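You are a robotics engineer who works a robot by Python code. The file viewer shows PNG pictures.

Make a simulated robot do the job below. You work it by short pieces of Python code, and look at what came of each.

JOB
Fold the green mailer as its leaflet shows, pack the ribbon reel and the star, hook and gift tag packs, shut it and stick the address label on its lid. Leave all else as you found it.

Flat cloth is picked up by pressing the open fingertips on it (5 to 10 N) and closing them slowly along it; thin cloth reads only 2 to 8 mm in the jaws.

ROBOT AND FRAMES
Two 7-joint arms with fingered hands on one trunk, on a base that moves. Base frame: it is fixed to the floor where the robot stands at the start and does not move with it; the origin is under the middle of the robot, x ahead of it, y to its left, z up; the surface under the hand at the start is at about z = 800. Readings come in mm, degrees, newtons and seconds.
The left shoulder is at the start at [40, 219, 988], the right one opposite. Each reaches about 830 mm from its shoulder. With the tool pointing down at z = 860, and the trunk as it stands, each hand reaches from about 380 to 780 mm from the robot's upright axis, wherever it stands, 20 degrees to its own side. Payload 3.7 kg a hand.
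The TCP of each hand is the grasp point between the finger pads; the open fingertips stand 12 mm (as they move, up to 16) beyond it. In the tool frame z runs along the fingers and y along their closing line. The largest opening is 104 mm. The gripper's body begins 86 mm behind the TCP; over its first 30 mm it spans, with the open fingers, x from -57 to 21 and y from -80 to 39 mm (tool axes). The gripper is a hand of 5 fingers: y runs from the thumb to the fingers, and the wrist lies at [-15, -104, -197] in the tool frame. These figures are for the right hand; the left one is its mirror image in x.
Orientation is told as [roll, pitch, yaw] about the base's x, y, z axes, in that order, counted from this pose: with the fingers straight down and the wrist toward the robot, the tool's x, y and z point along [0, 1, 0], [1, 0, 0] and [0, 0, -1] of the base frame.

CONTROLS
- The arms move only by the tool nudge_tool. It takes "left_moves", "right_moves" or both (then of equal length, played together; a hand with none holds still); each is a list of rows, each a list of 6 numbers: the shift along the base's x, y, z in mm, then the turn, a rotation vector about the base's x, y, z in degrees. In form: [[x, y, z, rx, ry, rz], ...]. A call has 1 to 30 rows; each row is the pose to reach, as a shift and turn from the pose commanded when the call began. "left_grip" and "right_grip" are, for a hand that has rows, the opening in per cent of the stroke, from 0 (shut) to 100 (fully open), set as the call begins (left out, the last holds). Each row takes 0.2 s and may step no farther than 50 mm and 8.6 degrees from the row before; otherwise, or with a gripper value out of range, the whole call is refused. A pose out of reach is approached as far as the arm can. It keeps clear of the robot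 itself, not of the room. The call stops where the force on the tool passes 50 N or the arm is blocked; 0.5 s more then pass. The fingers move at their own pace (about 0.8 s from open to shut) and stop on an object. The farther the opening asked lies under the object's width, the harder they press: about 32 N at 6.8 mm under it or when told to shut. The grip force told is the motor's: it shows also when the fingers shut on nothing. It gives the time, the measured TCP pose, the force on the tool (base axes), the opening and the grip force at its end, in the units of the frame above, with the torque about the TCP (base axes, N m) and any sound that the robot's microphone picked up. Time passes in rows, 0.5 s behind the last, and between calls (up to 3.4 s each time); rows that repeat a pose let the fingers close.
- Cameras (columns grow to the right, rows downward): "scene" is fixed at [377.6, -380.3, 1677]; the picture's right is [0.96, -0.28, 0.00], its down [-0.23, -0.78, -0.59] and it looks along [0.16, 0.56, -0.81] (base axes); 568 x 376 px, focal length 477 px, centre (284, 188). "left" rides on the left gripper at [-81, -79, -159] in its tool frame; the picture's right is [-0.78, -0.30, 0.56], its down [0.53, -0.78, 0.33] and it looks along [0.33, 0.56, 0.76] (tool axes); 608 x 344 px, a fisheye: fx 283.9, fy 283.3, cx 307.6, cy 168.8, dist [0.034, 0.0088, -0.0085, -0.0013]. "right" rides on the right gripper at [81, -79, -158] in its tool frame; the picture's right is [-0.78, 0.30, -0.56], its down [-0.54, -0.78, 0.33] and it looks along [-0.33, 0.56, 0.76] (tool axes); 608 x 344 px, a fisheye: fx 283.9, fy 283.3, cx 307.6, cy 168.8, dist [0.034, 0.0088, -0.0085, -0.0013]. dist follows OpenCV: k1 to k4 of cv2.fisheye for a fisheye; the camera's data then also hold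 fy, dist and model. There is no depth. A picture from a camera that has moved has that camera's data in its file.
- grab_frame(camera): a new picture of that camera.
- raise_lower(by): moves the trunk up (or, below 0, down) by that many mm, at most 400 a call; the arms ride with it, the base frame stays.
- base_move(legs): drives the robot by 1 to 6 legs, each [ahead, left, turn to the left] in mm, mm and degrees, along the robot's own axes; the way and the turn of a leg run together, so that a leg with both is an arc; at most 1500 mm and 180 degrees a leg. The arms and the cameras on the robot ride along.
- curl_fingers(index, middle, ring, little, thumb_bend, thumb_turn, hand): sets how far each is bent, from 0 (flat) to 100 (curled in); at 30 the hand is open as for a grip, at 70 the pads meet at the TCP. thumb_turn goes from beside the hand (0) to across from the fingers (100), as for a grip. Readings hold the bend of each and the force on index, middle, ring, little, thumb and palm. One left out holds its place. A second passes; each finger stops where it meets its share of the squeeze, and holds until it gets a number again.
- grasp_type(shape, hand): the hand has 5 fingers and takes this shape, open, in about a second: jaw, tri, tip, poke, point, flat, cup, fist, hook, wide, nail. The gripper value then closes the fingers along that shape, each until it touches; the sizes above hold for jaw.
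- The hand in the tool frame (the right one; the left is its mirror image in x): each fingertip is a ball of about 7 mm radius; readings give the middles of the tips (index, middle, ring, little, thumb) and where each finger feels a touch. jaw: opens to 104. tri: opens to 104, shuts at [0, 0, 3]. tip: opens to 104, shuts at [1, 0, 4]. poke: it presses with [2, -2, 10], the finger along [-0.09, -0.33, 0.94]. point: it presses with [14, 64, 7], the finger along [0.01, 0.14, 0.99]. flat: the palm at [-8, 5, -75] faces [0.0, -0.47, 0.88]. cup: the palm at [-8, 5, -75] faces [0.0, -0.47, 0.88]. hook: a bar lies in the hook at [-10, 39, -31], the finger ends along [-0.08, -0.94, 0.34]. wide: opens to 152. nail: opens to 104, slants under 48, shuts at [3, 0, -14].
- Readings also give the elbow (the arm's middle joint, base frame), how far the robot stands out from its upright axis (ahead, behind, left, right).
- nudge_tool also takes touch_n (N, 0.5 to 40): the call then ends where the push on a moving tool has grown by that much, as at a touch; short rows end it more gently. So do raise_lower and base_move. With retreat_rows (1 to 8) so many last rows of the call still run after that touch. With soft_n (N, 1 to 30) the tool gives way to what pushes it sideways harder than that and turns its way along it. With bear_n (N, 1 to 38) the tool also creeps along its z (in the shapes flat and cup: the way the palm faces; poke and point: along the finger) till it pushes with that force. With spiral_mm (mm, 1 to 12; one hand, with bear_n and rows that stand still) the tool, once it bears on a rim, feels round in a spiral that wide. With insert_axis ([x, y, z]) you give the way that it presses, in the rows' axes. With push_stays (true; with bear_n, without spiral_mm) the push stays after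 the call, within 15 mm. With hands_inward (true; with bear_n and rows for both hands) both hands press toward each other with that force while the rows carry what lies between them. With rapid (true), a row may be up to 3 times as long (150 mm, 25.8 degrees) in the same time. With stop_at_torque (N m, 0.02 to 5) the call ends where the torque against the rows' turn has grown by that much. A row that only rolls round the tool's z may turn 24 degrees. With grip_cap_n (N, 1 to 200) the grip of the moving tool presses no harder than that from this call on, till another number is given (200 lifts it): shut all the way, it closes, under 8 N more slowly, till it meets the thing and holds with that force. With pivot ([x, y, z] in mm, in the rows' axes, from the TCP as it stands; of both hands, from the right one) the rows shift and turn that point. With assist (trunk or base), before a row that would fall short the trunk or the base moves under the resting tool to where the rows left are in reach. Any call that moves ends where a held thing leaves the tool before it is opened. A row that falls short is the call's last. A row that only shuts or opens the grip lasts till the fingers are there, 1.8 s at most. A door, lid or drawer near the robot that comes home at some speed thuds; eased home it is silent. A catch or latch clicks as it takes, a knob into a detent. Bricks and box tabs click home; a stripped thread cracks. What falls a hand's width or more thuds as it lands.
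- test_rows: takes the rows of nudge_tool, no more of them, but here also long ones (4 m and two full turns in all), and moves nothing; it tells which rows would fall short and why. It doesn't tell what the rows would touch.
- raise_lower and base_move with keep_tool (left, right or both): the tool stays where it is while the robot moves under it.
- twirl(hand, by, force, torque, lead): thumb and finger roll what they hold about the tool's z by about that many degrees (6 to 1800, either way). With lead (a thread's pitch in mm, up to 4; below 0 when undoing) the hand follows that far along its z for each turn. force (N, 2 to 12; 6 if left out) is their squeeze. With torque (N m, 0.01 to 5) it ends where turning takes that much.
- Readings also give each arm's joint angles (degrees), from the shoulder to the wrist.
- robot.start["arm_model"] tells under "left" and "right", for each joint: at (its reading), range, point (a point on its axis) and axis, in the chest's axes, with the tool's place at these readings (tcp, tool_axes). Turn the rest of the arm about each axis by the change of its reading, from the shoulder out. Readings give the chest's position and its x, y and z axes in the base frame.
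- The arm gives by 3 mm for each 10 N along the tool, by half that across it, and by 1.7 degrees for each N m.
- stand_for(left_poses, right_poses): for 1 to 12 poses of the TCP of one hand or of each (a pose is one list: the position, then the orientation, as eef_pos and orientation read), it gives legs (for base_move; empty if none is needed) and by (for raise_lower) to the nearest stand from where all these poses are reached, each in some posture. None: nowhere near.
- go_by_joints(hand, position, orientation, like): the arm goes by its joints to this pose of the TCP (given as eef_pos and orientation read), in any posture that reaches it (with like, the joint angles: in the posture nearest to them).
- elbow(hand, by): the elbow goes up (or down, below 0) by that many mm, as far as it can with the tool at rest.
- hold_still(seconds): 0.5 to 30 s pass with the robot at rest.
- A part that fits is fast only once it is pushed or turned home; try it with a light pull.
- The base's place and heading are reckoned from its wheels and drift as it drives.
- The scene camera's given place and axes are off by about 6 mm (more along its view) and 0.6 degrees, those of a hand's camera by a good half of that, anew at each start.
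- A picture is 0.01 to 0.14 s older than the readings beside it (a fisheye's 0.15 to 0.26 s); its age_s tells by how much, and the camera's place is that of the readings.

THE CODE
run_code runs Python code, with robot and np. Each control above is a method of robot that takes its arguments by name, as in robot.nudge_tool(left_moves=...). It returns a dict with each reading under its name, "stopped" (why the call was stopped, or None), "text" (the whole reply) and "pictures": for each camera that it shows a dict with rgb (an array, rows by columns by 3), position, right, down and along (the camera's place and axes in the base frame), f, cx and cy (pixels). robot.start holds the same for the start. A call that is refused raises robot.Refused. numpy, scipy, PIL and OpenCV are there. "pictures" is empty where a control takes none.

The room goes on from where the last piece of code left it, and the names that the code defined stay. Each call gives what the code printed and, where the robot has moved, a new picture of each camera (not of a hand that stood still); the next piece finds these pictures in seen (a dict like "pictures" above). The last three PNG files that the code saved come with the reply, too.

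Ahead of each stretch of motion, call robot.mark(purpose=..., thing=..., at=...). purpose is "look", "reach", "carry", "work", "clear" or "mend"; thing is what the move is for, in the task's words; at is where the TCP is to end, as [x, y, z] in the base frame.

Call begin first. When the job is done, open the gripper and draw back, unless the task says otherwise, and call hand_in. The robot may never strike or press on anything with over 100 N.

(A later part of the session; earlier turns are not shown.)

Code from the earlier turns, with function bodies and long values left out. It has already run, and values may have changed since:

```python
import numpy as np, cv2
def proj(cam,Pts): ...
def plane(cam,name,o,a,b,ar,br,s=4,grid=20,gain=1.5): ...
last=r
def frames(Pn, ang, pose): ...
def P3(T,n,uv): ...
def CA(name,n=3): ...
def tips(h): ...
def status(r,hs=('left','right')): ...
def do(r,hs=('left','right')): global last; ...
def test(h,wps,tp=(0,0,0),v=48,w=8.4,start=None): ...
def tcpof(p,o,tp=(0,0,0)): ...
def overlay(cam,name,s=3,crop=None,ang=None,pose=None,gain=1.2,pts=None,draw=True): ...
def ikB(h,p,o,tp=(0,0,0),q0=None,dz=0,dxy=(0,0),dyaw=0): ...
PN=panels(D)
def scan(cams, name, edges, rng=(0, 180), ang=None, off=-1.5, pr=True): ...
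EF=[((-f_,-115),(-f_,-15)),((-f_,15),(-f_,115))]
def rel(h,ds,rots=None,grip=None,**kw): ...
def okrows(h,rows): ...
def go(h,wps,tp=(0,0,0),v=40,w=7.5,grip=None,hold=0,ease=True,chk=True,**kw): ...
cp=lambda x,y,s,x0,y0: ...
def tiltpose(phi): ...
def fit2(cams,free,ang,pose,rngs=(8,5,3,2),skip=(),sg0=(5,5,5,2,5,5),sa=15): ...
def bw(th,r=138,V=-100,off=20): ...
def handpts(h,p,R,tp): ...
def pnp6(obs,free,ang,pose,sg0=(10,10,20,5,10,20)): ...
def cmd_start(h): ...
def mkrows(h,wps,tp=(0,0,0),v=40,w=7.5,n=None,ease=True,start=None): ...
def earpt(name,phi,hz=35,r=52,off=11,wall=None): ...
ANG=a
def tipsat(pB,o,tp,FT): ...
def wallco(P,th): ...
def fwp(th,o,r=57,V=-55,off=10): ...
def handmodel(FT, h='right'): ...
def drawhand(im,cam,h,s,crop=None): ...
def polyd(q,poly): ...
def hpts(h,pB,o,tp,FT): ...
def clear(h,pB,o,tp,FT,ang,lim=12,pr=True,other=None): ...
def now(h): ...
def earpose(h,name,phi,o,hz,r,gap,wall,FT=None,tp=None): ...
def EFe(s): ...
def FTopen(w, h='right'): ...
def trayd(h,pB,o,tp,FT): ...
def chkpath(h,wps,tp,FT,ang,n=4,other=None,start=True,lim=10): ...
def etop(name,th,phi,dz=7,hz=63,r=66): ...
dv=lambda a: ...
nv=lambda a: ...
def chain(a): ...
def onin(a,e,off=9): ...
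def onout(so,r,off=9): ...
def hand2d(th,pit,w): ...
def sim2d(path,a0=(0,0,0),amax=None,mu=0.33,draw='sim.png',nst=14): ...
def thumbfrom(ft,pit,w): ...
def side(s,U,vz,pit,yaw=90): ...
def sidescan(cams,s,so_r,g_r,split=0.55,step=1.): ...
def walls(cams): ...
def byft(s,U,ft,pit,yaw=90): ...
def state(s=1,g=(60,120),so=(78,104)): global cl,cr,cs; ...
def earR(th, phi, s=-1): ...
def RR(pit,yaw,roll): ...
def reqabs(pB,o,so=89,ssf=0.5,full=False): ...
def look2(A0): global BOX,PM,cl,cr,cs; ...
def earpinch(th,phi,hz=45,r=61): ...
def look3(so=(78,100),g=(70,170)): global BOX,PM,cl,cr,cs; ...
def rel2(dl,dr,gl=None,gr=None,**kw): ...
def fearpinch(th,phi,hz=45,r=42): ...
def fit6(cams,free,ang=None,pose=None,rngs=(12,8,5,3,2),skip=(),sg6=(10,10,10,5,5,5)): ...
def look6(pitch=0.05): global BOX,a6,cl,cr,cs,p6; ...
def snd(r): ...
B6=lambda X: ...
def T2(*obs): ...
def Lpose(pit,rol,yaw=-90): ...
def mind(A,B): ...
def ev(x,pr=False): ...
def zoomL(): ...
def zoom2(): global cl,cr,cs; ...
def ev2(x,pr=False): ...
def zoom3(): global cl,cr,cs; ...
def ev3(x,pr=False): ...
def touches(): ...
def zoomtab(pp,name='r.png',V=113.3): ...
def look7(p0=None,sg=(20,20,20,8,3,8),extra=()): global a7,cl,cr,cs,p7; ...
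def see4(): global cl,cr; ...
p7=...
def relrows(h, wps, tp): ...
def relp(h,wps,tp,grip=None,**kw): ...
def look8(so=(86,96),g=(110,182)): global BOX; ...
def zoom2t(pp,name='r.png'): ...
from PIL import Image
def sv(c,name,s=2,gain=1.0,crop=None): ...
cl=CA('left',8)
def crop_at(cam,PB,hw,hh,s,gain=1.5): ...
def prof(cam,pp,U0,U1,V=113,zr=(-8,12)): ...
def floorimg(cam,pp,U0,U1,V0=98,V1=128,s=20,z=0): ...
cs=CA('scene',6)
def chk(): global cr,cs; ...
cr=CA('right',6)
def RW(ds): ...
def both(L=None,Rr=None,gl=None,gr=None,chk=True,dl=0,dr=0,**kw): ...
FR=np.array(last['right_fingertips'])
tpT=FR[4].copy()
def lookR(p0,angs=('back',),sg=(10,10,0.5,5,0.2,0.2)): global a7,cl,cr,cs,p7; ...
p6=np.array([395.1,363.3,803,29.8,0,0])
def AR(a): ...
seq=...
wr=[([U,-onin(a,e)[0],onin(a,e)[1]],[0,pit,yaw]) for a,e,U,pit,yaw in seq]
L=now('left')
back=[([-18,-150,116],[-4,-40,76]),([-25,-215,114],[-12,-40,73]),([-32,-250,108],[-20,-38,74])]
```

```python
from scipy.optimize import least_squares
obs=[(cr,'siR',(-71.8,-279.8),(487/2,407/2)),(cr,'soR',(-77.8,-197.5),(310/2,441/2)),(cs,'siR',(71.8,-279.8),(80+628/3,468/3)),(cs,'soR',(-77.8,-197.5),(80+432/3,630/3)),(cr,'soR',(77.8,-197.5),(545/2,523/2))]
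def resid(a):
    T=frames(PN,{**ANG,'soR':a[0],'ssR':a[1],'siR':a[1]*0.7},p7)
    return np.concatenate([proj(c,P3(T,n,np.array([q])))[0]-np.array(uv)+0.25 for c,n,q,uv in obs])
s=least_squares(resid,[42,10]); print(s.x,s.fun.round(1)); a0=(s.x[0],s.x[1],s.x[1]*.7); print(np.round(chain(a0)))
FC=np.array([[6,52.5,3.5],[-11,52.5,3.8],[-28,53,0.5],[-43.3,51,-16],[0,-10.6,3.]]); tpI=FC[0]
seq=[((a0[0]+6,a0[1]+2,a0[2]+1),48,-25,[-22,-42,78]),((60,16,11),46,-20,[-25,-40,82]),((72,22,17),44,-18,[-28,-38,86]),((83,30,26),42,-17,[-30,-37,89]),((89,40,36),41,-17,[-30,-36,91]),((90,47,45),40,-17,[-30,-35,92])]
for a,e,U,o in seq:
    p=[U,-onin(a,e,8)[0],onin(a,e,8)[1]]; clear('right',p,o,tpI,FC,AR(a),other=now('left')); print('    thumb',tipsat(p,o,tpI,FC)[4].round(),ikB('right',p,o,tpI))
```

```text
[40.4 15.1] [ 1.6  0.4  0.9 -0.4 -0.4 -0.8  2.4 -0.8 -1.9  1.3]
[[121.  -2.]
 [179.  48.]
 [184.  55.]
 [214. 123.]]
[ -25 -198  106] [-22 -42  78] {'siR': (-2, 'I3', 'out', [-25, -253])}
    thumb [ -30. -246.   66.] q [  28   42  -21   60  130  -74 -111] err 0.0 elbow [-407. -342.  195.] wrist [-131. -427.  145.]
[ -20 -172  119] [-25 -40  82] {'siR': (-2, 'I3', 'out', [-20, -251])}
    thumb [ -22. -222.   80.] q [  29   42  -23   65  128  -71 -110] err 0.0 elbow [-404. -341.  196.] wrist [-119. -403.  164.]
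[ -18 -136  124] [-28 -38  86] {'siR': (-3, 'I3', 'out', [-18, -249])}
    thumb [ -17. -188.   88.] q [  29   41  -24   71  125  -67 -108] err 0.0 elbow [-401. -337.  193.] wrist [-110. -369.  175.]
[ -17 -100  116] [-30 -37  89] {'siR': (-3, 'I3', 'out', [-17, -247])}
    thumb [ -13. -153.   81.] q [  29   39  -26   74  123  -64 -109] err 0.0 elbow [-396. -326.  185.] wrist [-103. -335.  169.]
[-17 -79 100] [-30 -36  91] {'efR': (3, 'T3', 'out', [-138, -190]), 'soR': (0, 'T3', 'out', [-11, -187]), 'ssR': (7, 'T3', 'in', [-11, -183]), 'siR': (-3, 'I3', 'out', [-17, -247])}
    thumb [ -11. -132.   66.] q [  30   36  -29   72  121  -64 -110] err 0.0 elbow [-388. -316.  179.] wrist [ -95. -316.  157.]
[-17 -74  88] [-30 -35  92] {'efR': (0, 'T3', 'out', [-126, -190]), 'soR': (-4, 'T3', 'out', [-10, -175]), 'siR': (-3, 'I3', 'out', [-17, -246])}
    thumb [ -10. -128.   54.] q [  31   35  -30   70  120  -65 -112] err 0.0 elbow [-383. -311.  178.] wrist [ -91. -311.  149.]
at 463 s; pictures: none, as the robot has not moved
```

```python
ANG.update(AR(a0))
r=do(robot.curl_fingers(index=35,middle=35,ring=33,little=33,thumb_bend=68,thumb_turn=100,hand='right'),('right',)); print(tips('right').round(1)); touches()
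FC=np.array(last['right_fingertips']); tpI=FC[0].copy(); print(FC)
pre=[([-24,-215,150],[-21,-40,75]),([-26,-234,122],[-22,-42,76]),([-26,-222,100],[-22,-43,77])]
chkpath('right',pre,tpI,FC,{},lim=20)
seq[-1]=((90,46,43),42,-19,[-30,-36,92])
wr=pre+[([U,-onin(a,e,8)[0],onin(a,e,8)[1]],o) for a,e,U,o in seq]
print(tipsat(*wr[-1],tpI,FC).round(1)); test('right',wr,tpI); print(len(mkrows('right',wr,tpI,v=24)))
```

```text
t 464.3 stopped: None | chest z 1200.1 base [-106.8, 198.4, 21.8]
  right tcpB [ -26.  -219.9  133.9] oB [-19.9 -38.5  74.5] FB [-0.4  0.6 -0.4] w 48.2 ff [0.0, 0.0, 0.0, 0.0, 0.1, 0.0] q [ 28  49 -22  77 127 -64 -96] elb [-423. -359.  218.]
  >> left_mean force [2.54, -1.09, 14.37]
  >> right_mean force [-0.04, -0.2, 0.2]
[[ -18.4 -176.3  160.9]
 [  -3.7 -183.9  166.9]
 [  10.2 -189.8  175.5]
 [  13.3 -207.7  190. ]
 [ -27.  -226.6  125.3]]
[[  6.2  51.3   4.5]
 [-11.3  52.4   3.6]
 [-28.1  56.2   1.2]
 [-42.8  52.4 -16.4]
 [  0.1 -10.6   2.7]]
[ -24 -215  150] [-21 -40  75] {'siR': (12, 'T3', 'out', [-28, -287])}
[ -26 -234  122] [-22 -42  76] {'siR': (7, 'I3', 'out', [-26, -290])}
[ -26 -222  100] [-22 -43  77] {'siR': (7, 'I3', 'out', [-26, -261])}
[[ -19.   -72.8   89.8]
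 [  -4.1  -77.    98.2]
 [   9.3  -79.6  108.9]
 [  13.8  -95.9  124.9]
 [ -12.8 -125.4   57.2]]
every row is in reach
right fingertips at the last pose, as now bent (base frame): [[416.0, 290.0, 893.0], [431.0, 294.0, 900.0], [444.0, 298.0, 912.0], [456.0, 286.0, 927.0], [448.0, 247.0, 860.0]]
13
at 464 s; pictures: scene, right
```

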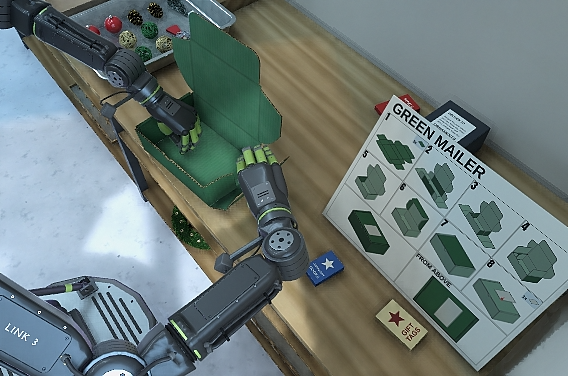

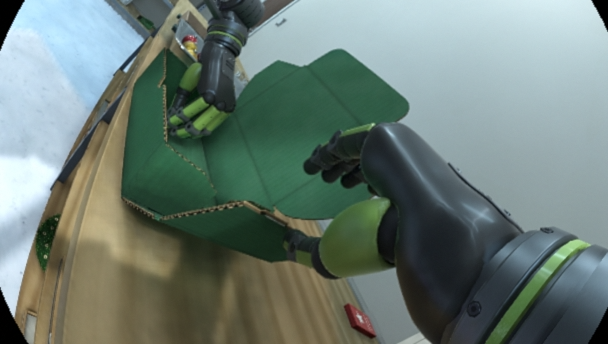

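```python
wr[-2]=([-18,-82,100],[-30,-36,91]); wr[-1]=([-19,-76,88],[-30,-36,92])
th=tipsat(*wr[-1],tpI,FC)[4]; print(th)
for pit in (-26,-15):
    o=[-30,pit,92]; wr.append((tipsat([th[0],-128.5,55],o,FC[4],FC)[0],o))
print(np.round(tipsat(*wr[-1],tpI,FC),1)); clear('right',*wr[-1],tpI,FC,AR((90,57,56)),other=now('left'))
robot.mark(purpose='work',thing='right inner wall of the green mailer (roll in)',at=tcpof(*wr[-1],tpI))
r=go('right',wr,tpI,v=22,w=6); print(tips('right').round(1)); touches(); status(last,('left',))
ANG.update(AR((90,57,56))); lookR(p6,('back',)); print(p7,ANG['back']); print(scan([cl,cr,cs],'front',EF,(76,100)))
```

```text
[ -12.8 -128.6   55.3]
[[ -19.3  -67.7   66.6]
 [  -4.5  -68.6   76.1]
 [   8.8  -67.2   87.2]
 [  13.   -76.5  108. ]
 [ -12.8 -128.5   55. ]]
[-19 -68  67] [-30 -15  92] {'efR': (0, 'T3', 'out', [-127, -187]), 'soR': (-3, 'T3', 'out', [-13, -176]), 'siR': (-6, 'I3', 'out', [-19, -254])}
t 468.2 stopped: None | chest z 1199.9 base [-106.8, 198.5, 21.8]
  right tcpB [ -15.  -119.7   59.4] oB [-30.1 -15.2  91.5] FB [1.6 0.6 2.5] w 49.1 ff [3.0, 0.0, 0.0, 0.1, 0.2, 0.0] q [ 36  42 -40  85 102 -56 -97] elb [-383. -338.  208.]
  >> right_touch [[13.3, 50.1, 8.0], None, None, None, None]
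  >> right joints allow a turn about the tool's z of [40.0, -210.0]
[[ -22.5  -66.4   64.3]
 [  -4.7  -69.5   75.6]
 [   8.6  -68.2   86.7]
 [  12.4  -77.3  107.9]
 [ -13.4 -129.3   54.3]]
right touch [[-23.8, -68.0, 59.4], None, None, None, None]
t 468.2 stopped: None | chest z 1199.9 base [-106.8, 198.5, 21.8]
  left tcpB [-17.2  43.5   9.5] oB [  0.   -3.7 -69.8] FB [ 1.7 -2.7 13.5] w 0.0 ff [0.1, 0.0, 0.0, 0.0, 0.0, 0.0] q [ 70  28 -98  86  73 -31   0] elb [-159.  415.  296.]
  >> right_touch [[13.3, 50.1, 8.0], None, None, None, None]
  >> right joints allow a turn about the tool's z of [40.0, -210.0]
n [19, 18, 67] med 0.15 [394.6 363.6 801.8  29.6   0.    0.2] {'back': 86.0}
[394.6 363.6 801.8  29.6   0.    0.2] 85.98559417644677
front [(85.5, 0.158), (85.0, 0.217), (85.0, 0.161)]
[(85.5, 0.158), (85.0, 0.217), (85.0, 0.161)]
at 468 s; pictures: scene, right, s.png, l.png, r.png
```

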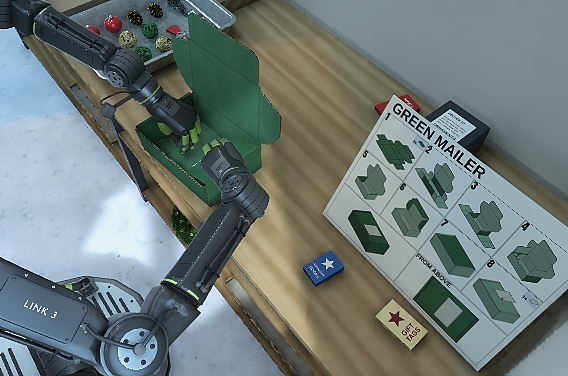

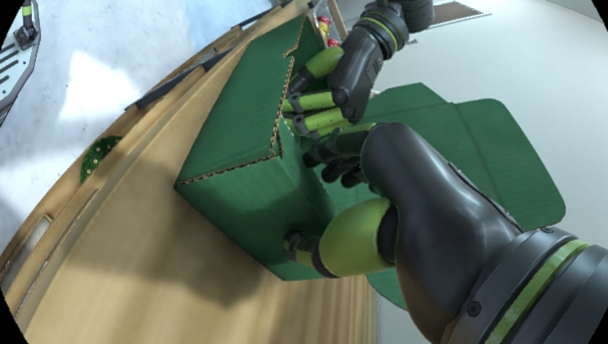

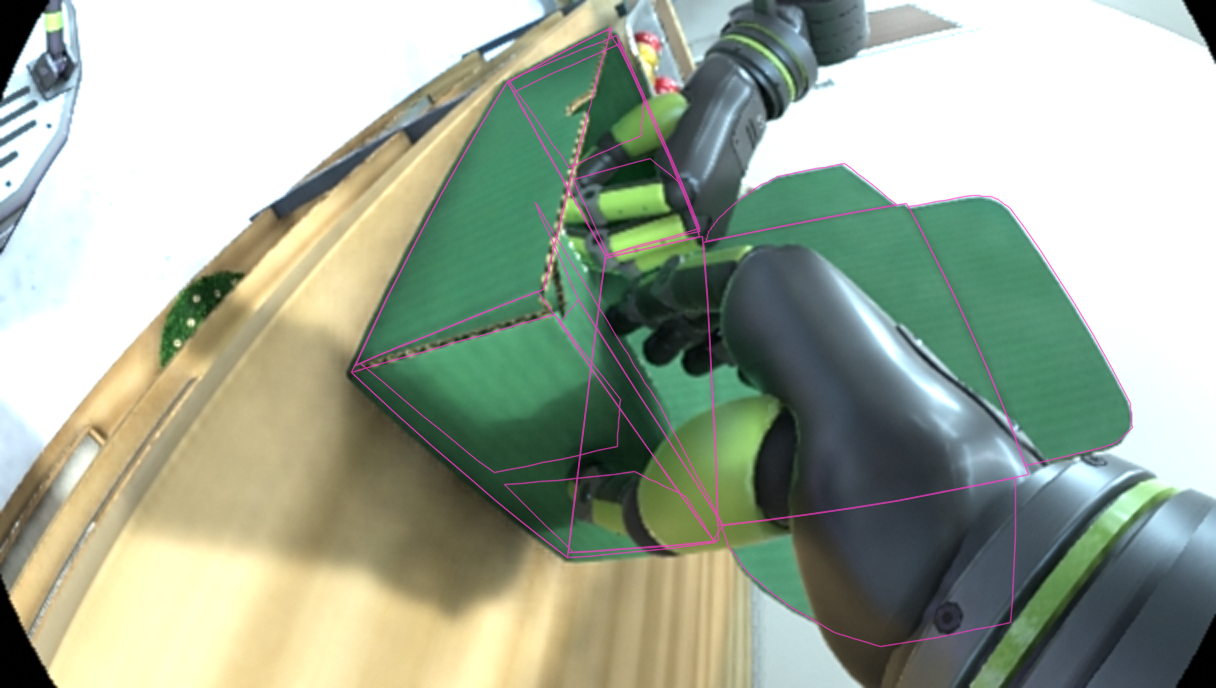

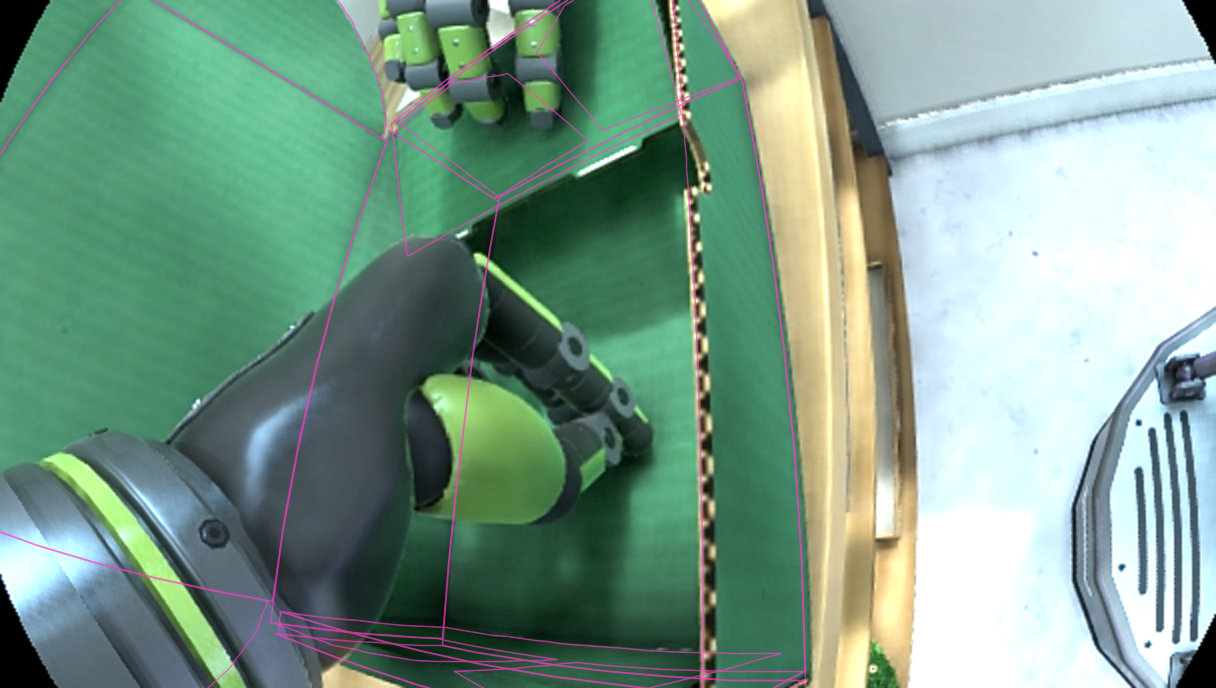

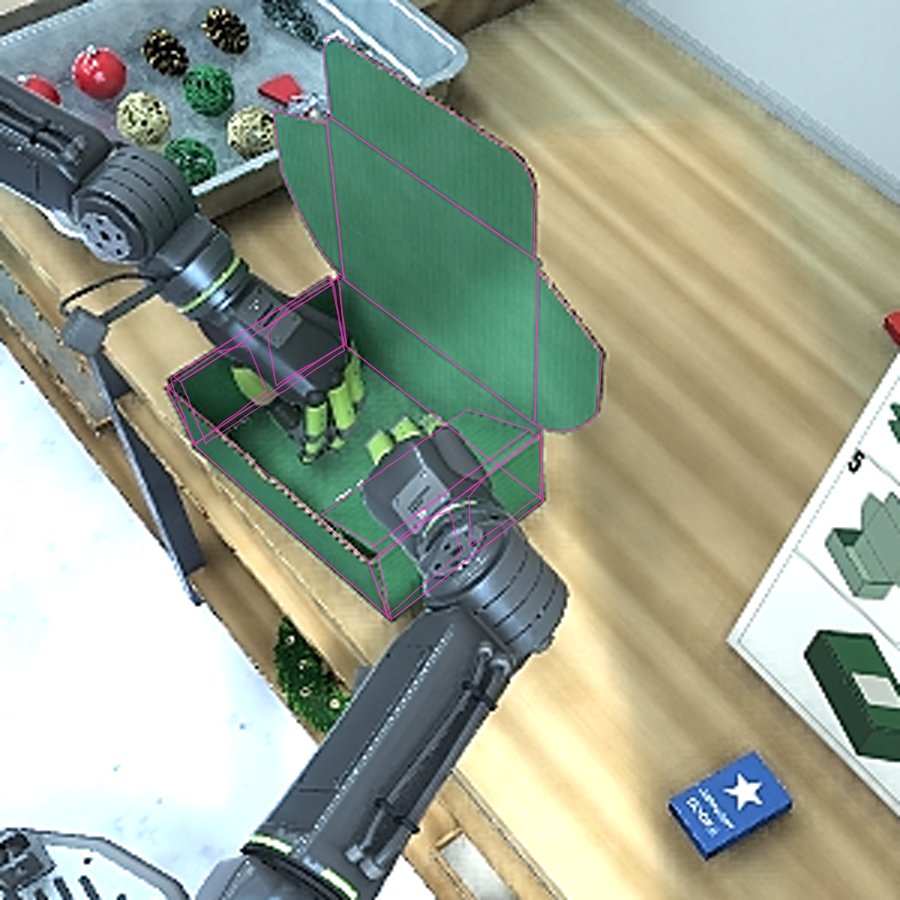

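```python
r=do(robot.curl_fingers(index=73,middle=71,ring=52,little=68,hand='right'),('right',)); print(tips('right').round(1)); touches(); snd(r); print(r['right_bend'])
ANG.update(AR((90,68,112))); lookR(p6,('back',)); print(p7,ANG['back'])
Rm,tm=frames(PN,{},p7)['base']
A=plane(cl,None,tm,-Rm[:,0],Rm[:,1],(-75,75),(-130,-90),s=7,grid=10,gain=3)
B_=plane(cl,None,tm-Rm[:,1]*113,-Rm[:,0],-Rm[:,2],(-75,75),(-105,-55),s=7,grid=10,gain=2.5)
Image.fromarray(np.vstack([B_,A])).save('r.png')
```

```text
t 469.6 stopped: None | chest z 1199.9 base [-106.8, 198.5, 21.8]
  right tcpB [ -14.7 -118.1   60.8] oB [-30.1 -15.   92. ] FB [1.4 4.7 1.5] w 24.1 ff [1.3, 5.7, 0.0, 0.1, 3.8, 0.0] q [ 36  42 -40  85 102 -56 -97] elb [-381. -334.  208.]
  >> left_mean force [2.9, -1.73, 13.77]
  >> right_mean force [-1.86, 3.17, 2.34]
  >> right_touch [[8.6, 23.6, 8.7], [-10.4, 17.6, 8.9], None, None, [0.3, -3.8, 2.4]]
[[ -17.2  -89.2   58.8]
 [  -2.   -96.7   66.9]
 [   8.4  -90.7   82. ]
 [  19.1 -107.6   96.5]
 [ -14.9 -127.7   57.2]]
right touch [[-18.6, -92.4, 55.5], [-1.8, -100.0, 63.0], None, None, [-13.6, -121.2, 57.7]]
SOUND: [] []
[51.0, 57.0, 52.0, 62.0, 64.0, 100.0]
n [19, 19, 67] med 0.16 [394.1 364.  802.5  29.7   0.1   0.5] {'back': 86.2}
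[394.1 364.  802.5  29.7   0.1   0.5] 86.20741892710414
at 470 s; pictures: scene, right, s.png, l.png, r.png
```

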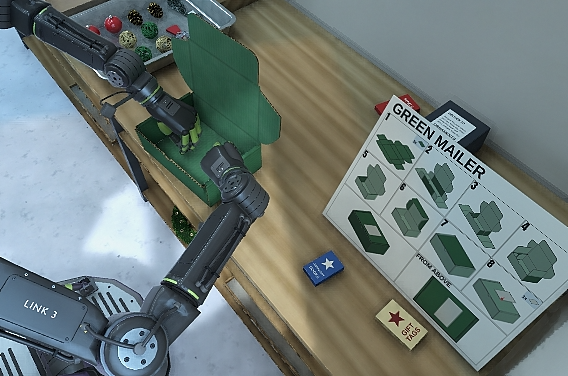

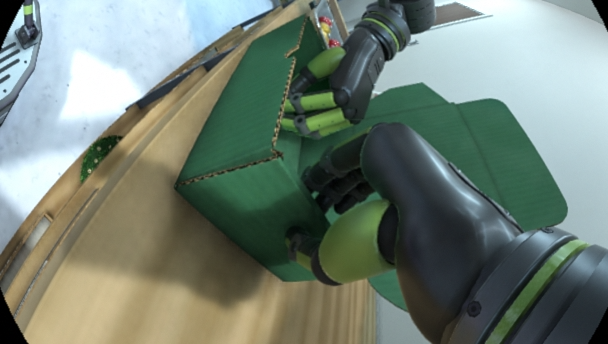

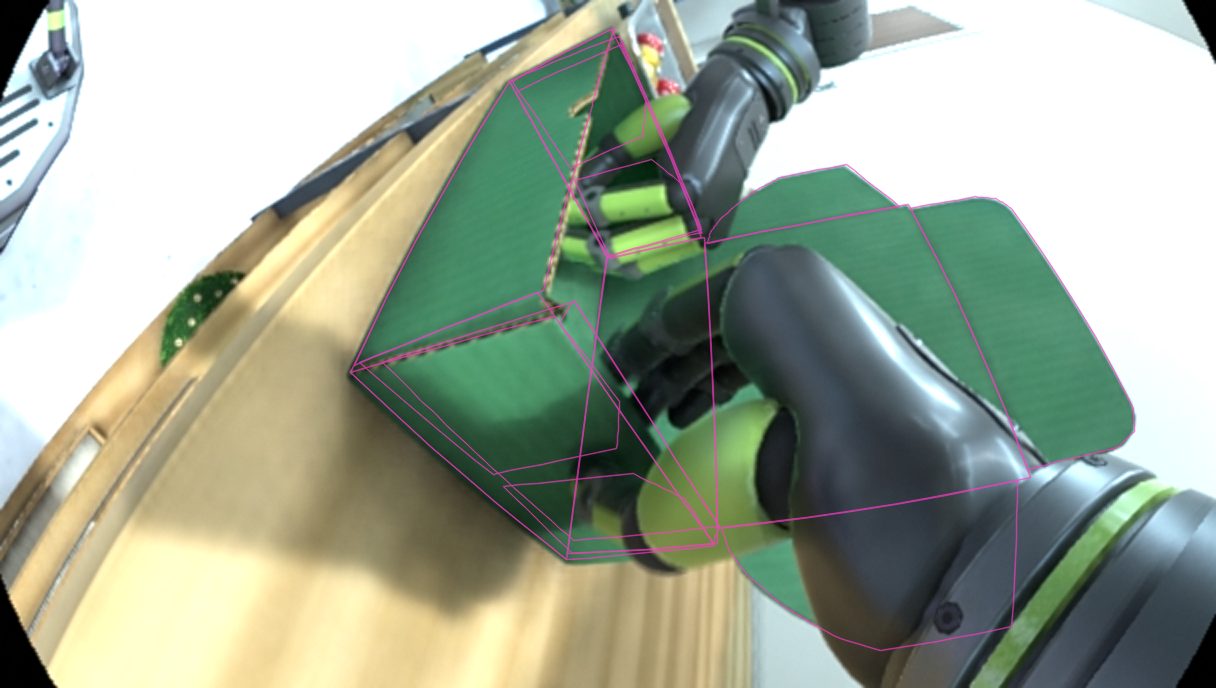

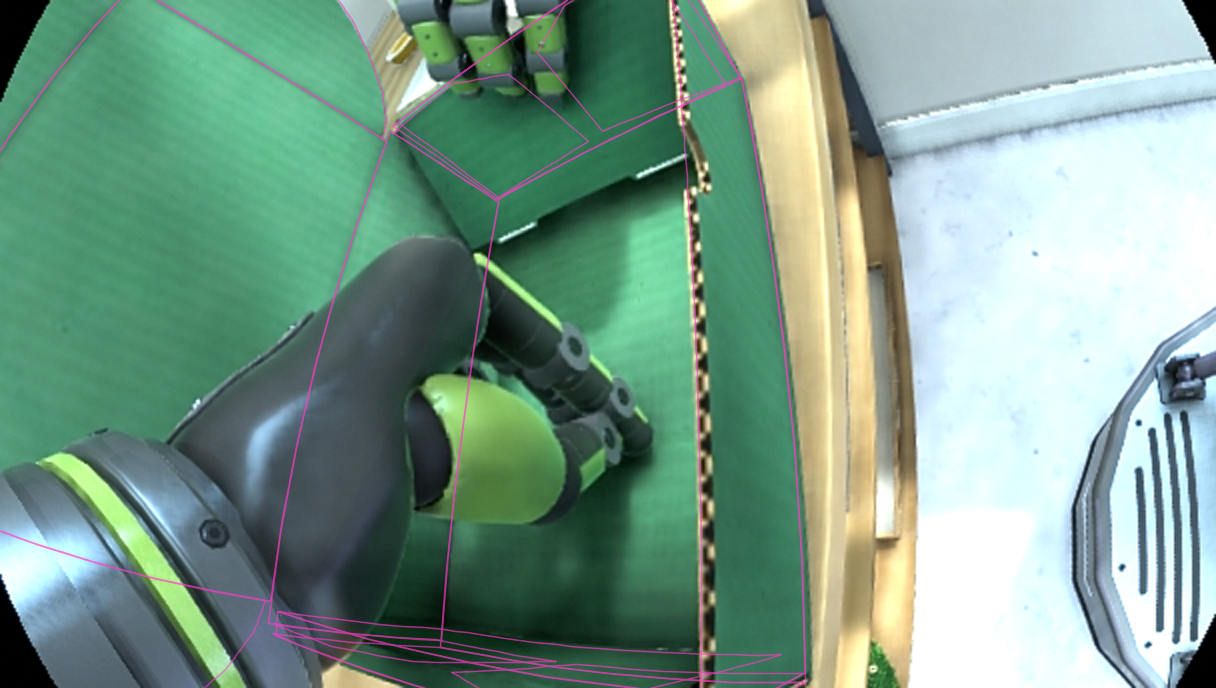

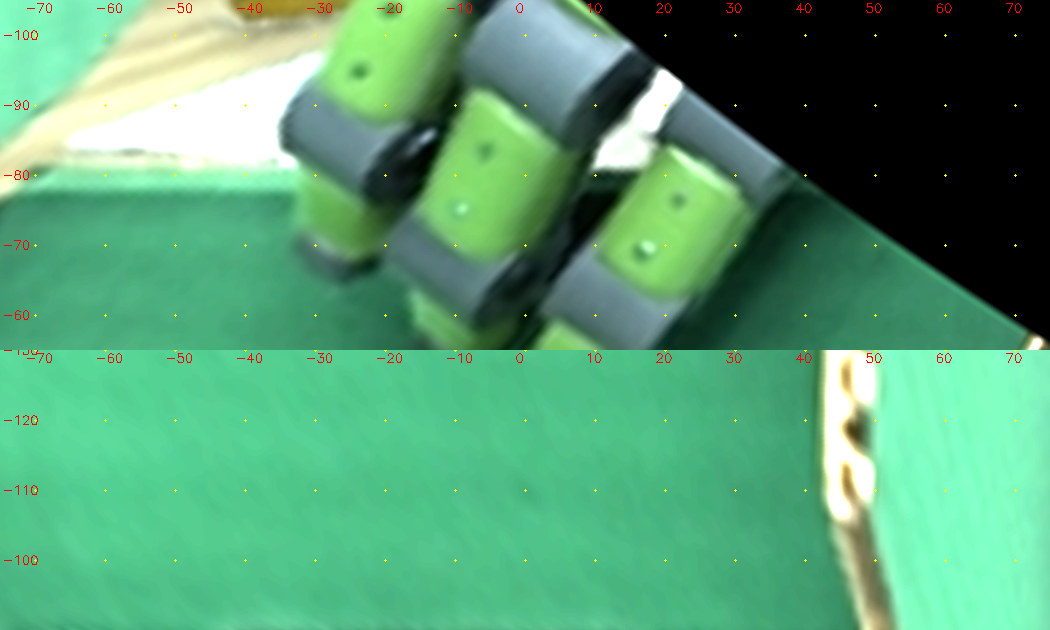

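```python
r=do(robot.curl_fingers(index=73,middle=71,little=68,thumb_bend=70,hand='right'),('right',)); print(tips('right').round(1)); touches(); snd(r); print(r['right_bend'])
def chkR():
    global cl,cr,cs
    cl=CA('left',6); cr=CA('right',4); cs=CA('scene')
    Rm,tm=frames(PN,{},p7)['base']
    A=plane(cl,None,tm,-Rm[:,0],Rm[:,1],(-75,75),(-130,-80),s=7,grid=10,gain=3)
    B_=plane(cl,None,tm-Rm[:,1]*113,-Rm[:,0],-Rm[:,2],(-75,75),(-100,-55),s=7,grid=10,gain=2.5)
    Image.fromarray(np.vstack([B_,A])).save('r.png'); overlay(cl,'l.png',s=3,gain=2,crop=(150,0,420,200),pose=p7,draw=False)
chkR()
```

```text
t 470.8 stopped: None | chest z 1200.2 base [-106.8, 198.5, 21.8]
  right tcpB [ -14.9 -115.9   57.9] oB [-30.  -15.   91.9] FB [ 1.7  6.8 -1.1] w 12.4 ff [5.4, 7.4, 0.0, 0.1, 6.5, 0.0] q [ 36  42 -40  85 102 -56 -97] elb [-382. -332.  206.]
  >> left_mean force [2.78, -2.65, 14.14]
  >> right_mean force [-2.19, 6.2, 0.65]
  >> right_touch [[8.1, 8.4, 3.9], [-12.2, 7.8, 3.9], None, None, [-1.9, -7.5, 4.4]]
[[ -20.2 -101.    54.5]
 [  -3.2 -103.5   62.5]
 [   8.3  -88.5   79.1]
 [  17.5 -110.5   91.6]
 [ -12.1 -127.    53. ]]
right touch [[-20.3, -106.1, 52.9], [-2.6, -108.7, 62.5], None, None, [-10.8, -122.3, 53.2]]
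SOUND: [] []
[65.0, 65.0, 52.0, 68.0, 67.0, 100.0]
at 471 s; pictures: scene, right, r.png, l.png
```

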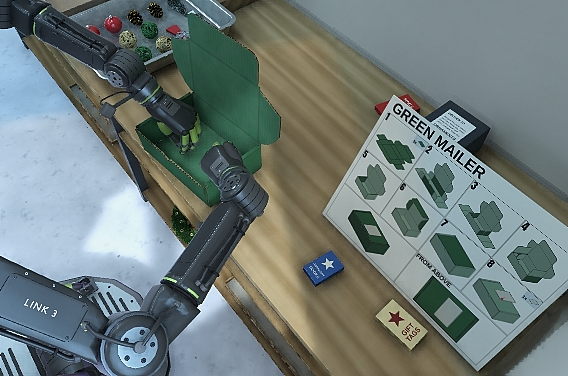

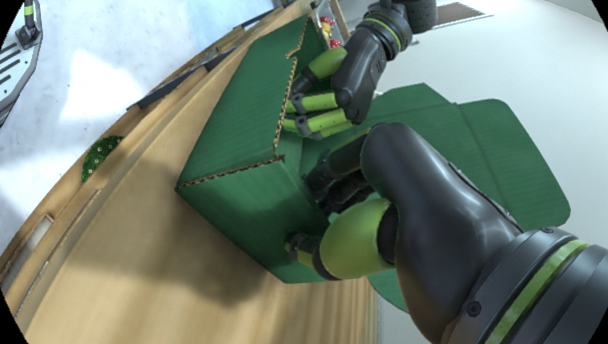

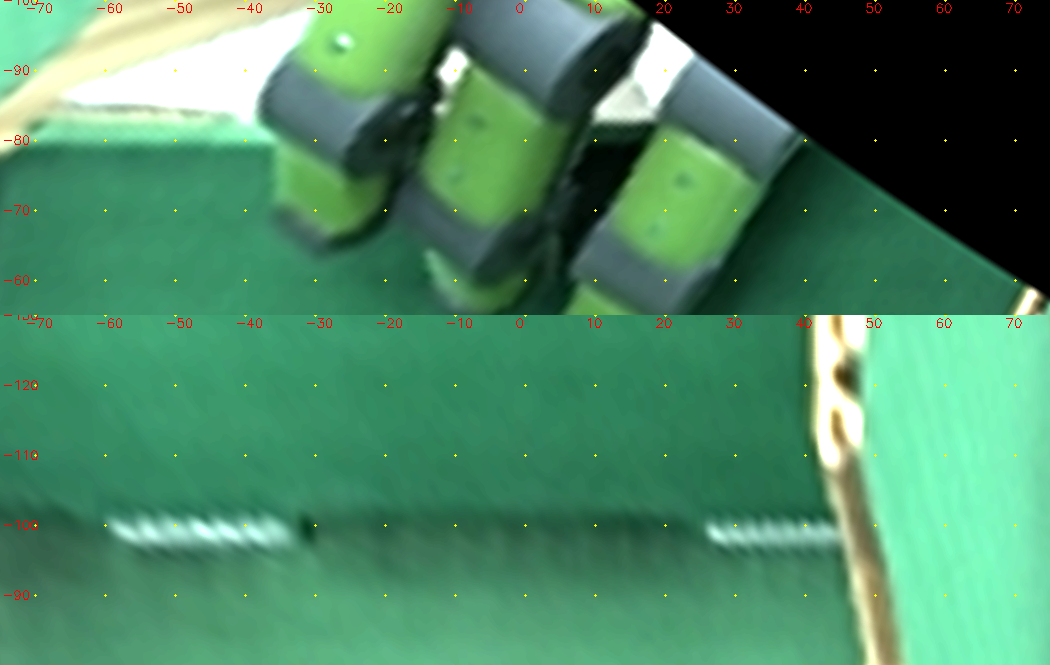

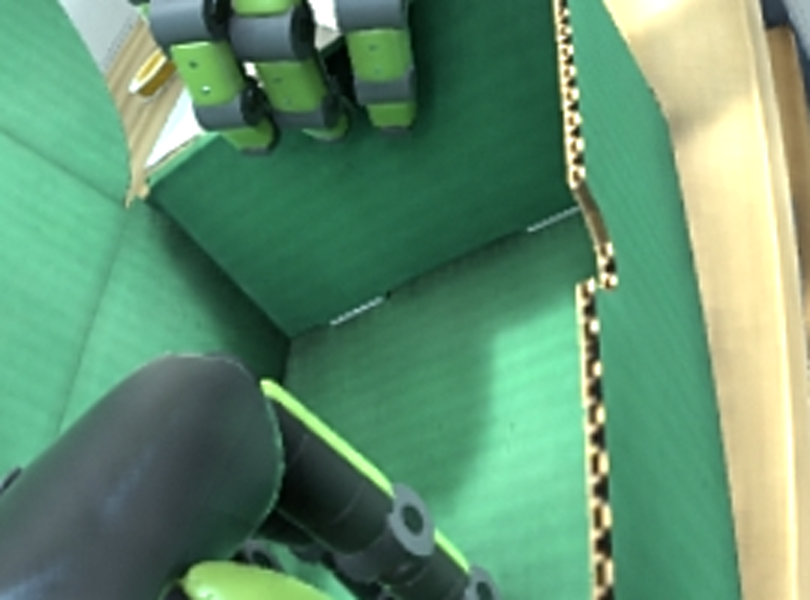

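```python
r=do(robot.curl_fingers(index=80,middle=76,little=68,thumb_bend=74,hand='right'),('right',)); print(tips('right').round(1)); touches(); snd(r); print(r['right_bend'])
chkR()
```

```text
t 471.7 stopped: None | chest z 1200.2 base [-106.8, 198.4, 21.8]
  right tcpB [ -14.8 -116.2   58.4] oB [-30.  -14.9  91.9] FB [ 2.6  7.6 -0.1] w 11.1 ff [9.7, 9.7, 0.0, 0.0, 13.4, 0.0] q [ 36  42 -40  85 102 -56 -97] elb [-383. -338.  206.]
  >> left_mean force [2.82, -2.78, 14.05]
  >> right_mean force [-2.16, 7.55, 0.24]
  >> right_touch [[8.7, 9.3, 3.8], [-11.9, 8.4, 5.4], None, None, [-0.1, -6.6, 5.2]]
[[ -21.2 -102.2   55.3]
 [  -1.9 -104.9   63.5]
 [   8.3  -88.8   79.5]
 [  17.6 -110.7   92.1]
 [ -12.2 -126.3   52.5]]
right touch [[-20.8, -105.4, 53.4], [-2.1, -108.0, 61.8], None, None, [-12.0, -121.3, 52.4]]
SOUND: [] []
[66.0, 65.0, 52.0, 68.0, 68.0, 100.0]
at 472 s; pictures: scene, r.png, l.png
```

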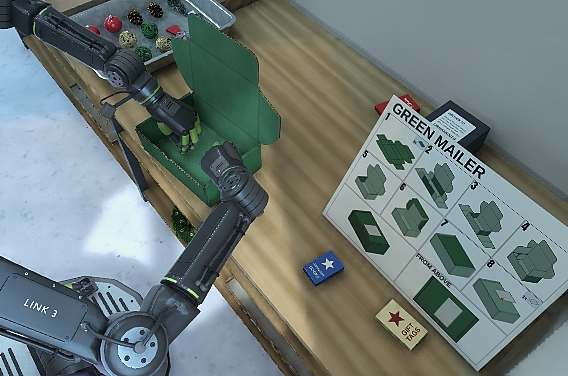

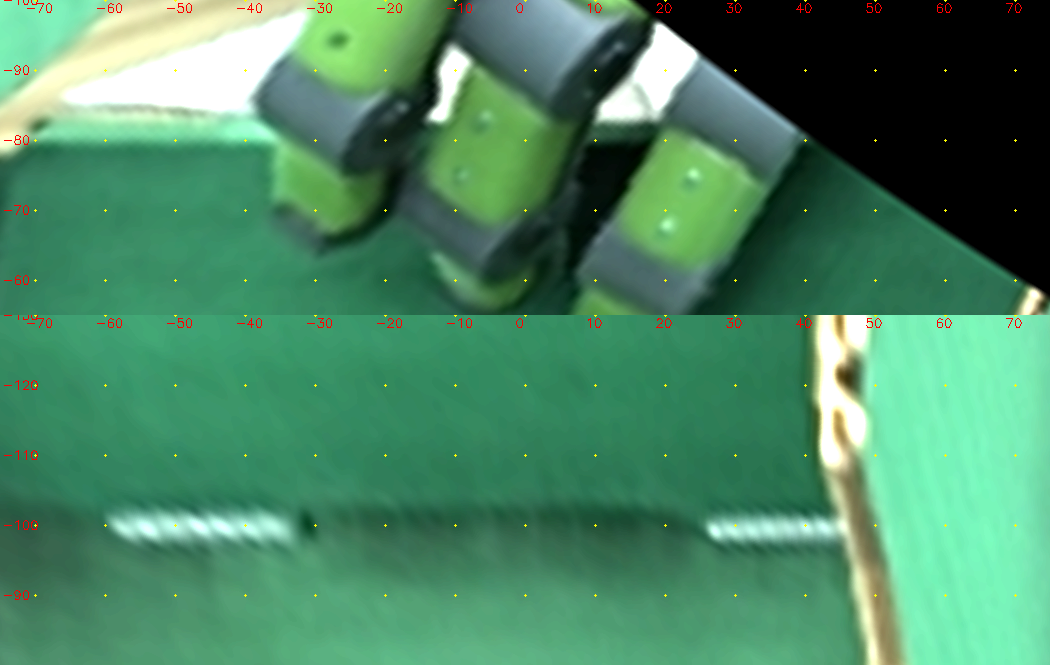

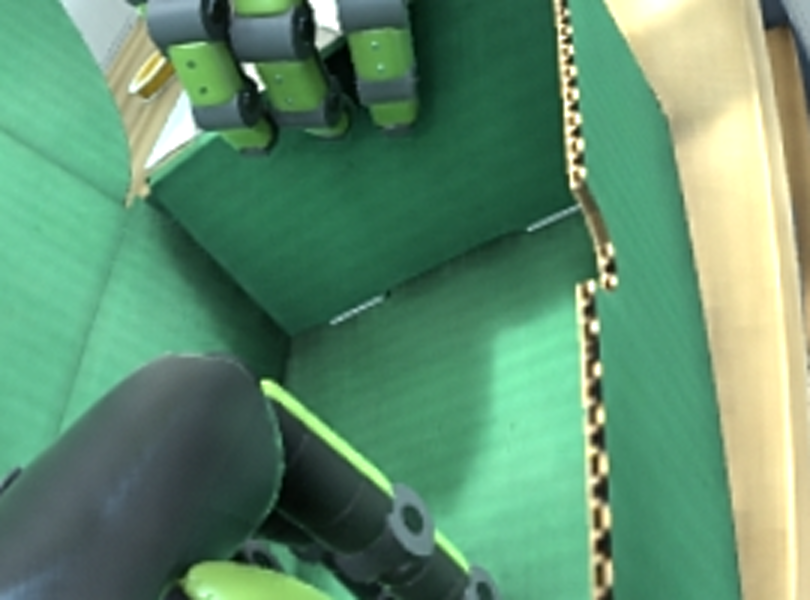

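```python
d=np.array([0,0.5,3,9,0,0])
r=rel('right',[d*k/4 for k in range(1,5)]+[d]); print(tips('right').round(1)); touches(); snd(r); print(r['right_bend'])
chkR()
```

```text
t 472.9 stopped: None | chest z 1200.2 base [-106.8, 198.4, 21.8]
  right tcpB [ -15.3 -117.5   58.7] oB [-30.1 -23.4  91.7] FB [ 1.2  3.6 -2.1] w 10.1 ff [8.5, 10.7, 0.0, 0.0, 16.1, 0.0] q [  32   40  -35   80  111  -58 -104] elb [-387. -327.  195.]
  >> right_touch [[8.5, 7.3, 2.2], [-12.7, 7.4, 3.6], None, None, [-0.2, -7.1, 4.9]]
  >> right joints allow a turn about the tool's z of [50.0, -130.0]
[[ -20.6 -104.7   57.1]
 [  -2.9 -106.3   65.5]
 [   8.   -93.6   83.6]
 [  17.2 -117.2   92.7]
 [ -12.5 -127.    51. ]]
right touch [[-21.9, -108.6, 55.9], [-2.7, -111.6, 64.6], None, None, [-12.6, -122.3, 52.1]]
SOUND: [] []
[67.0, 65.0, 52.0, 68.0, 68.0, 100.0]
at 474 s; pictures: scene, right, r.png, l.png
```

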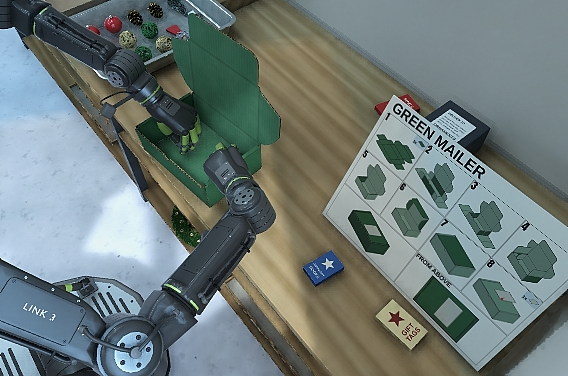

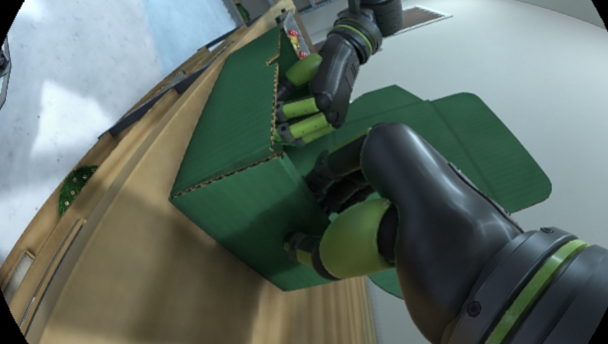

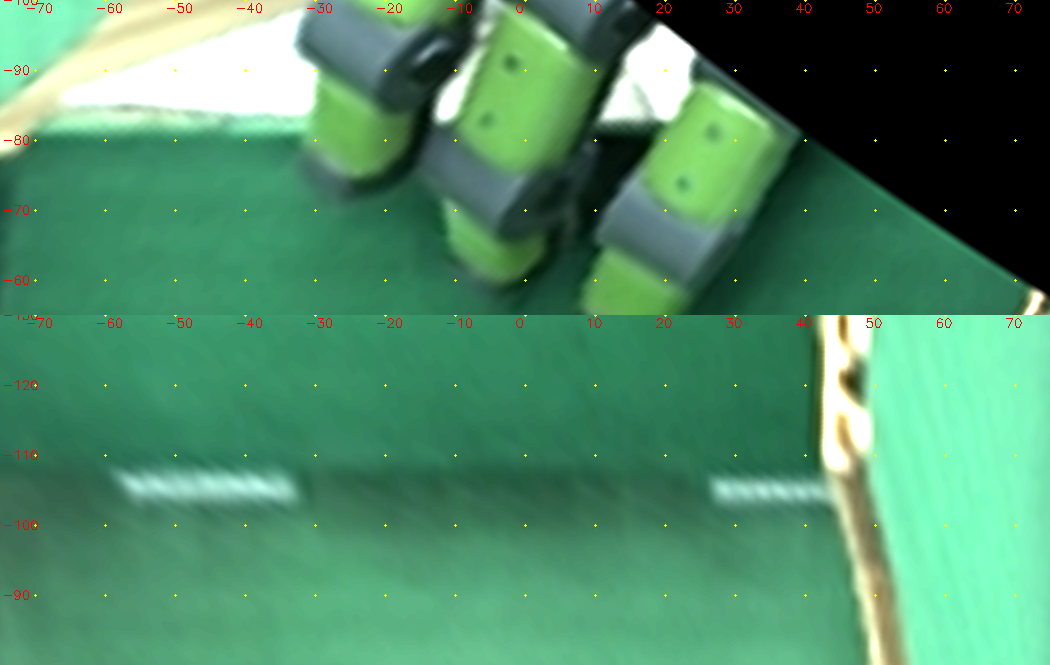

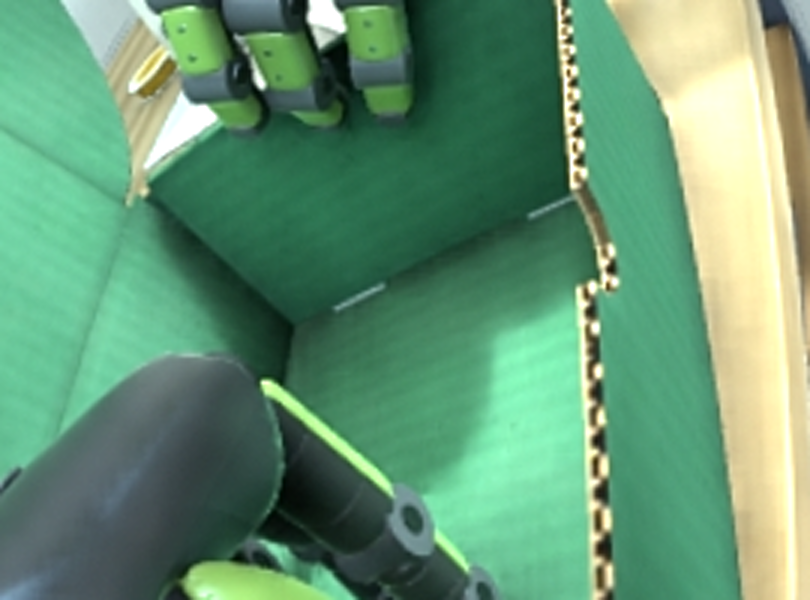

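```python
d=np.array([0,0,2,8,0,0])
r=rel('right',[d*k/3 for k in range(1,4)]+[d]); print(tips('right').round(1)); touches(); snd(r); print(r['right_bend'])
chkR()
```

```text
t 474.4 stopped: None | chest z 1200.2 base [-106.8, 198.4, 21.8]
  right tcpB [ -15.2 -118.2   59. ] oB [-30.3 -31.1  91.9] FB [-1.   4.6 -3.6] w 8.3 ff [8.7, 12.4, 0.0, 0.1, 16.9, 0.0] q [  30   37  -31   75  118  -62 -110] elb [-384. -312.  184.]
  >> right_touch [[7.6, 5.9, 0.7], [-11.9, 9.2, 2.5], None, None, [0.3, -7.0, 6.1]]
  >> right joints allow a turn about the tool's z of [60.0, -110.0]
[[ -21.1 -106.6   57.6]
 [  -2.8 -107.9   67.3]
 [   8.1  -97.7   86.8]
 [  17.3 -122.3   92.7]
 [ -12.4 -126.5   50.1]]
right touch [[-21.7, -111.0, 58.2], [-3.9, -111.9, 67.0], None, None, [-12.3, -121.3, 50.7]]
SOUND: [] []
[70.0, 65.0, 52.0, 68.0, 68.0, 100.0]
at 475 s; pictures: scene, right, r.png, l.png
```

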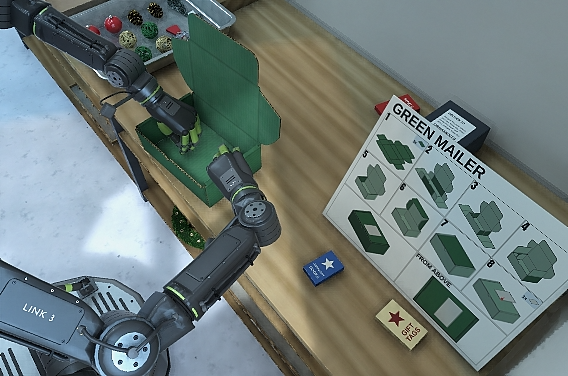

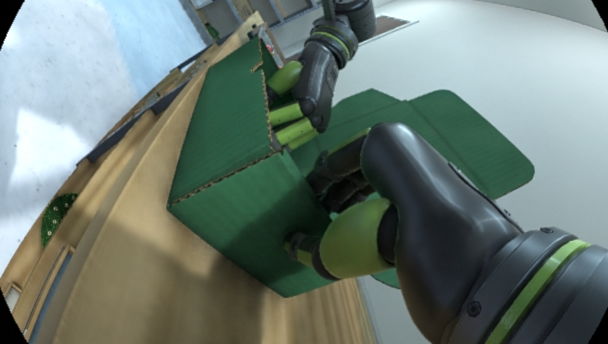

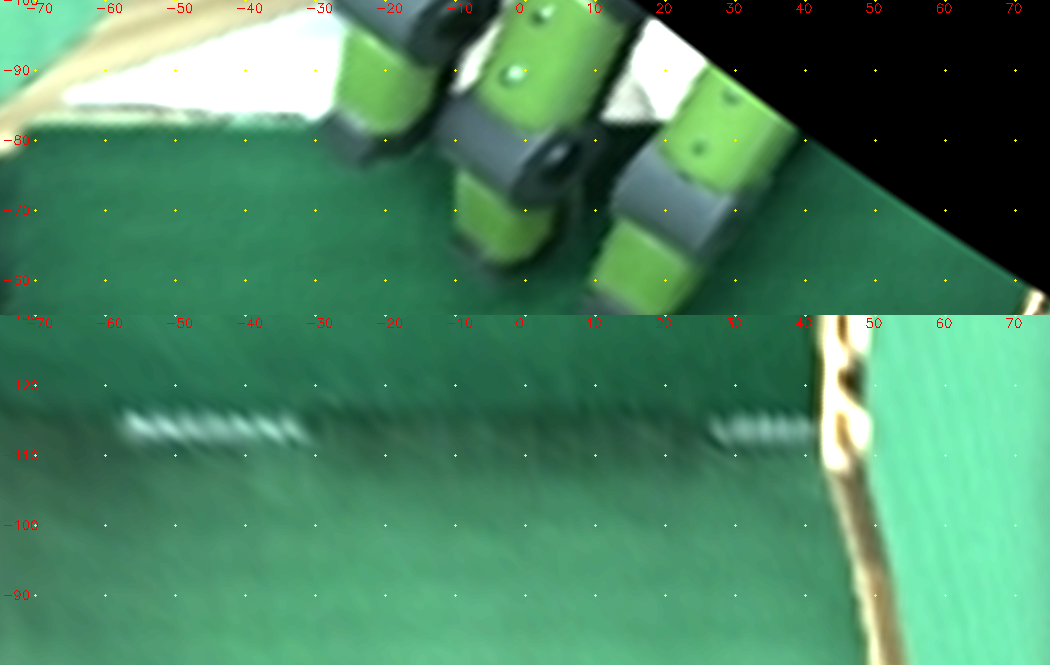

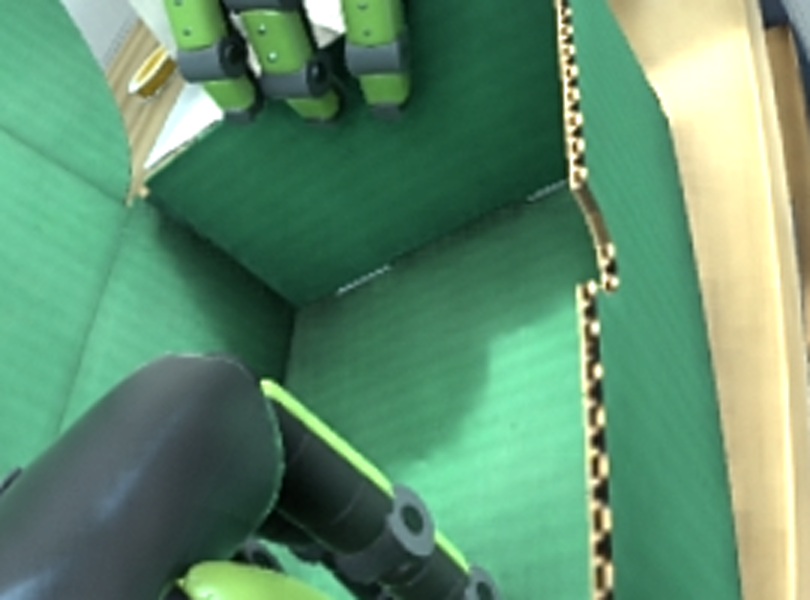

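```python
d=np.array([0,-0.5,0.3,6,0,0])
r=rel('right',[d*k/3 for k in range(1,4)]+[d]); print(tips('right').round(1)); touches(); snd(r); print(r['right_bend'])
chkR()
```

```text
t 475.8 stopped: None | chest z 1200.2 base [-106.8, 198.4, 21.8]
  right tcpB [ -15.2 -118.2   60. ] oB [-30.5 -36.8  92. ] FB [ 0.9  4.3 -4.4] w 7.6 ff [11.4, 14.7, 0.0, 0.0, 21.5, 0.0] q [  29   35  -28   70  122  -66 -114] elb [-389. -307.  174.]
  >> right_touch [[5.8, 5.8, 0.5], [-13.2, 9.7, 3.4], None, None, [-0.2, -8.2, 6.0]]
  >> right joints allow a turn about the tool's z of [100.0, -100.0]
[[ -21.7 -107.6   60.4]
 [  -2.8 -108.8   69.2]
 [   8.1 -100.6   89.7]
 [  17.3 -125.7   93.1]
 [ -11.2 -126.5   50.5]]
right touch [[-20.2, -111.7, 60.8], [-2.3, -112.2, 68.8], None, None, [-11.9, -121.6, 51.0]]
SOUND: [] []
[70.0, 64.0, 52.0, 68.0, 68.0, 100.0]
at 476 s; pictures: scene, right, r.png, l.png
```

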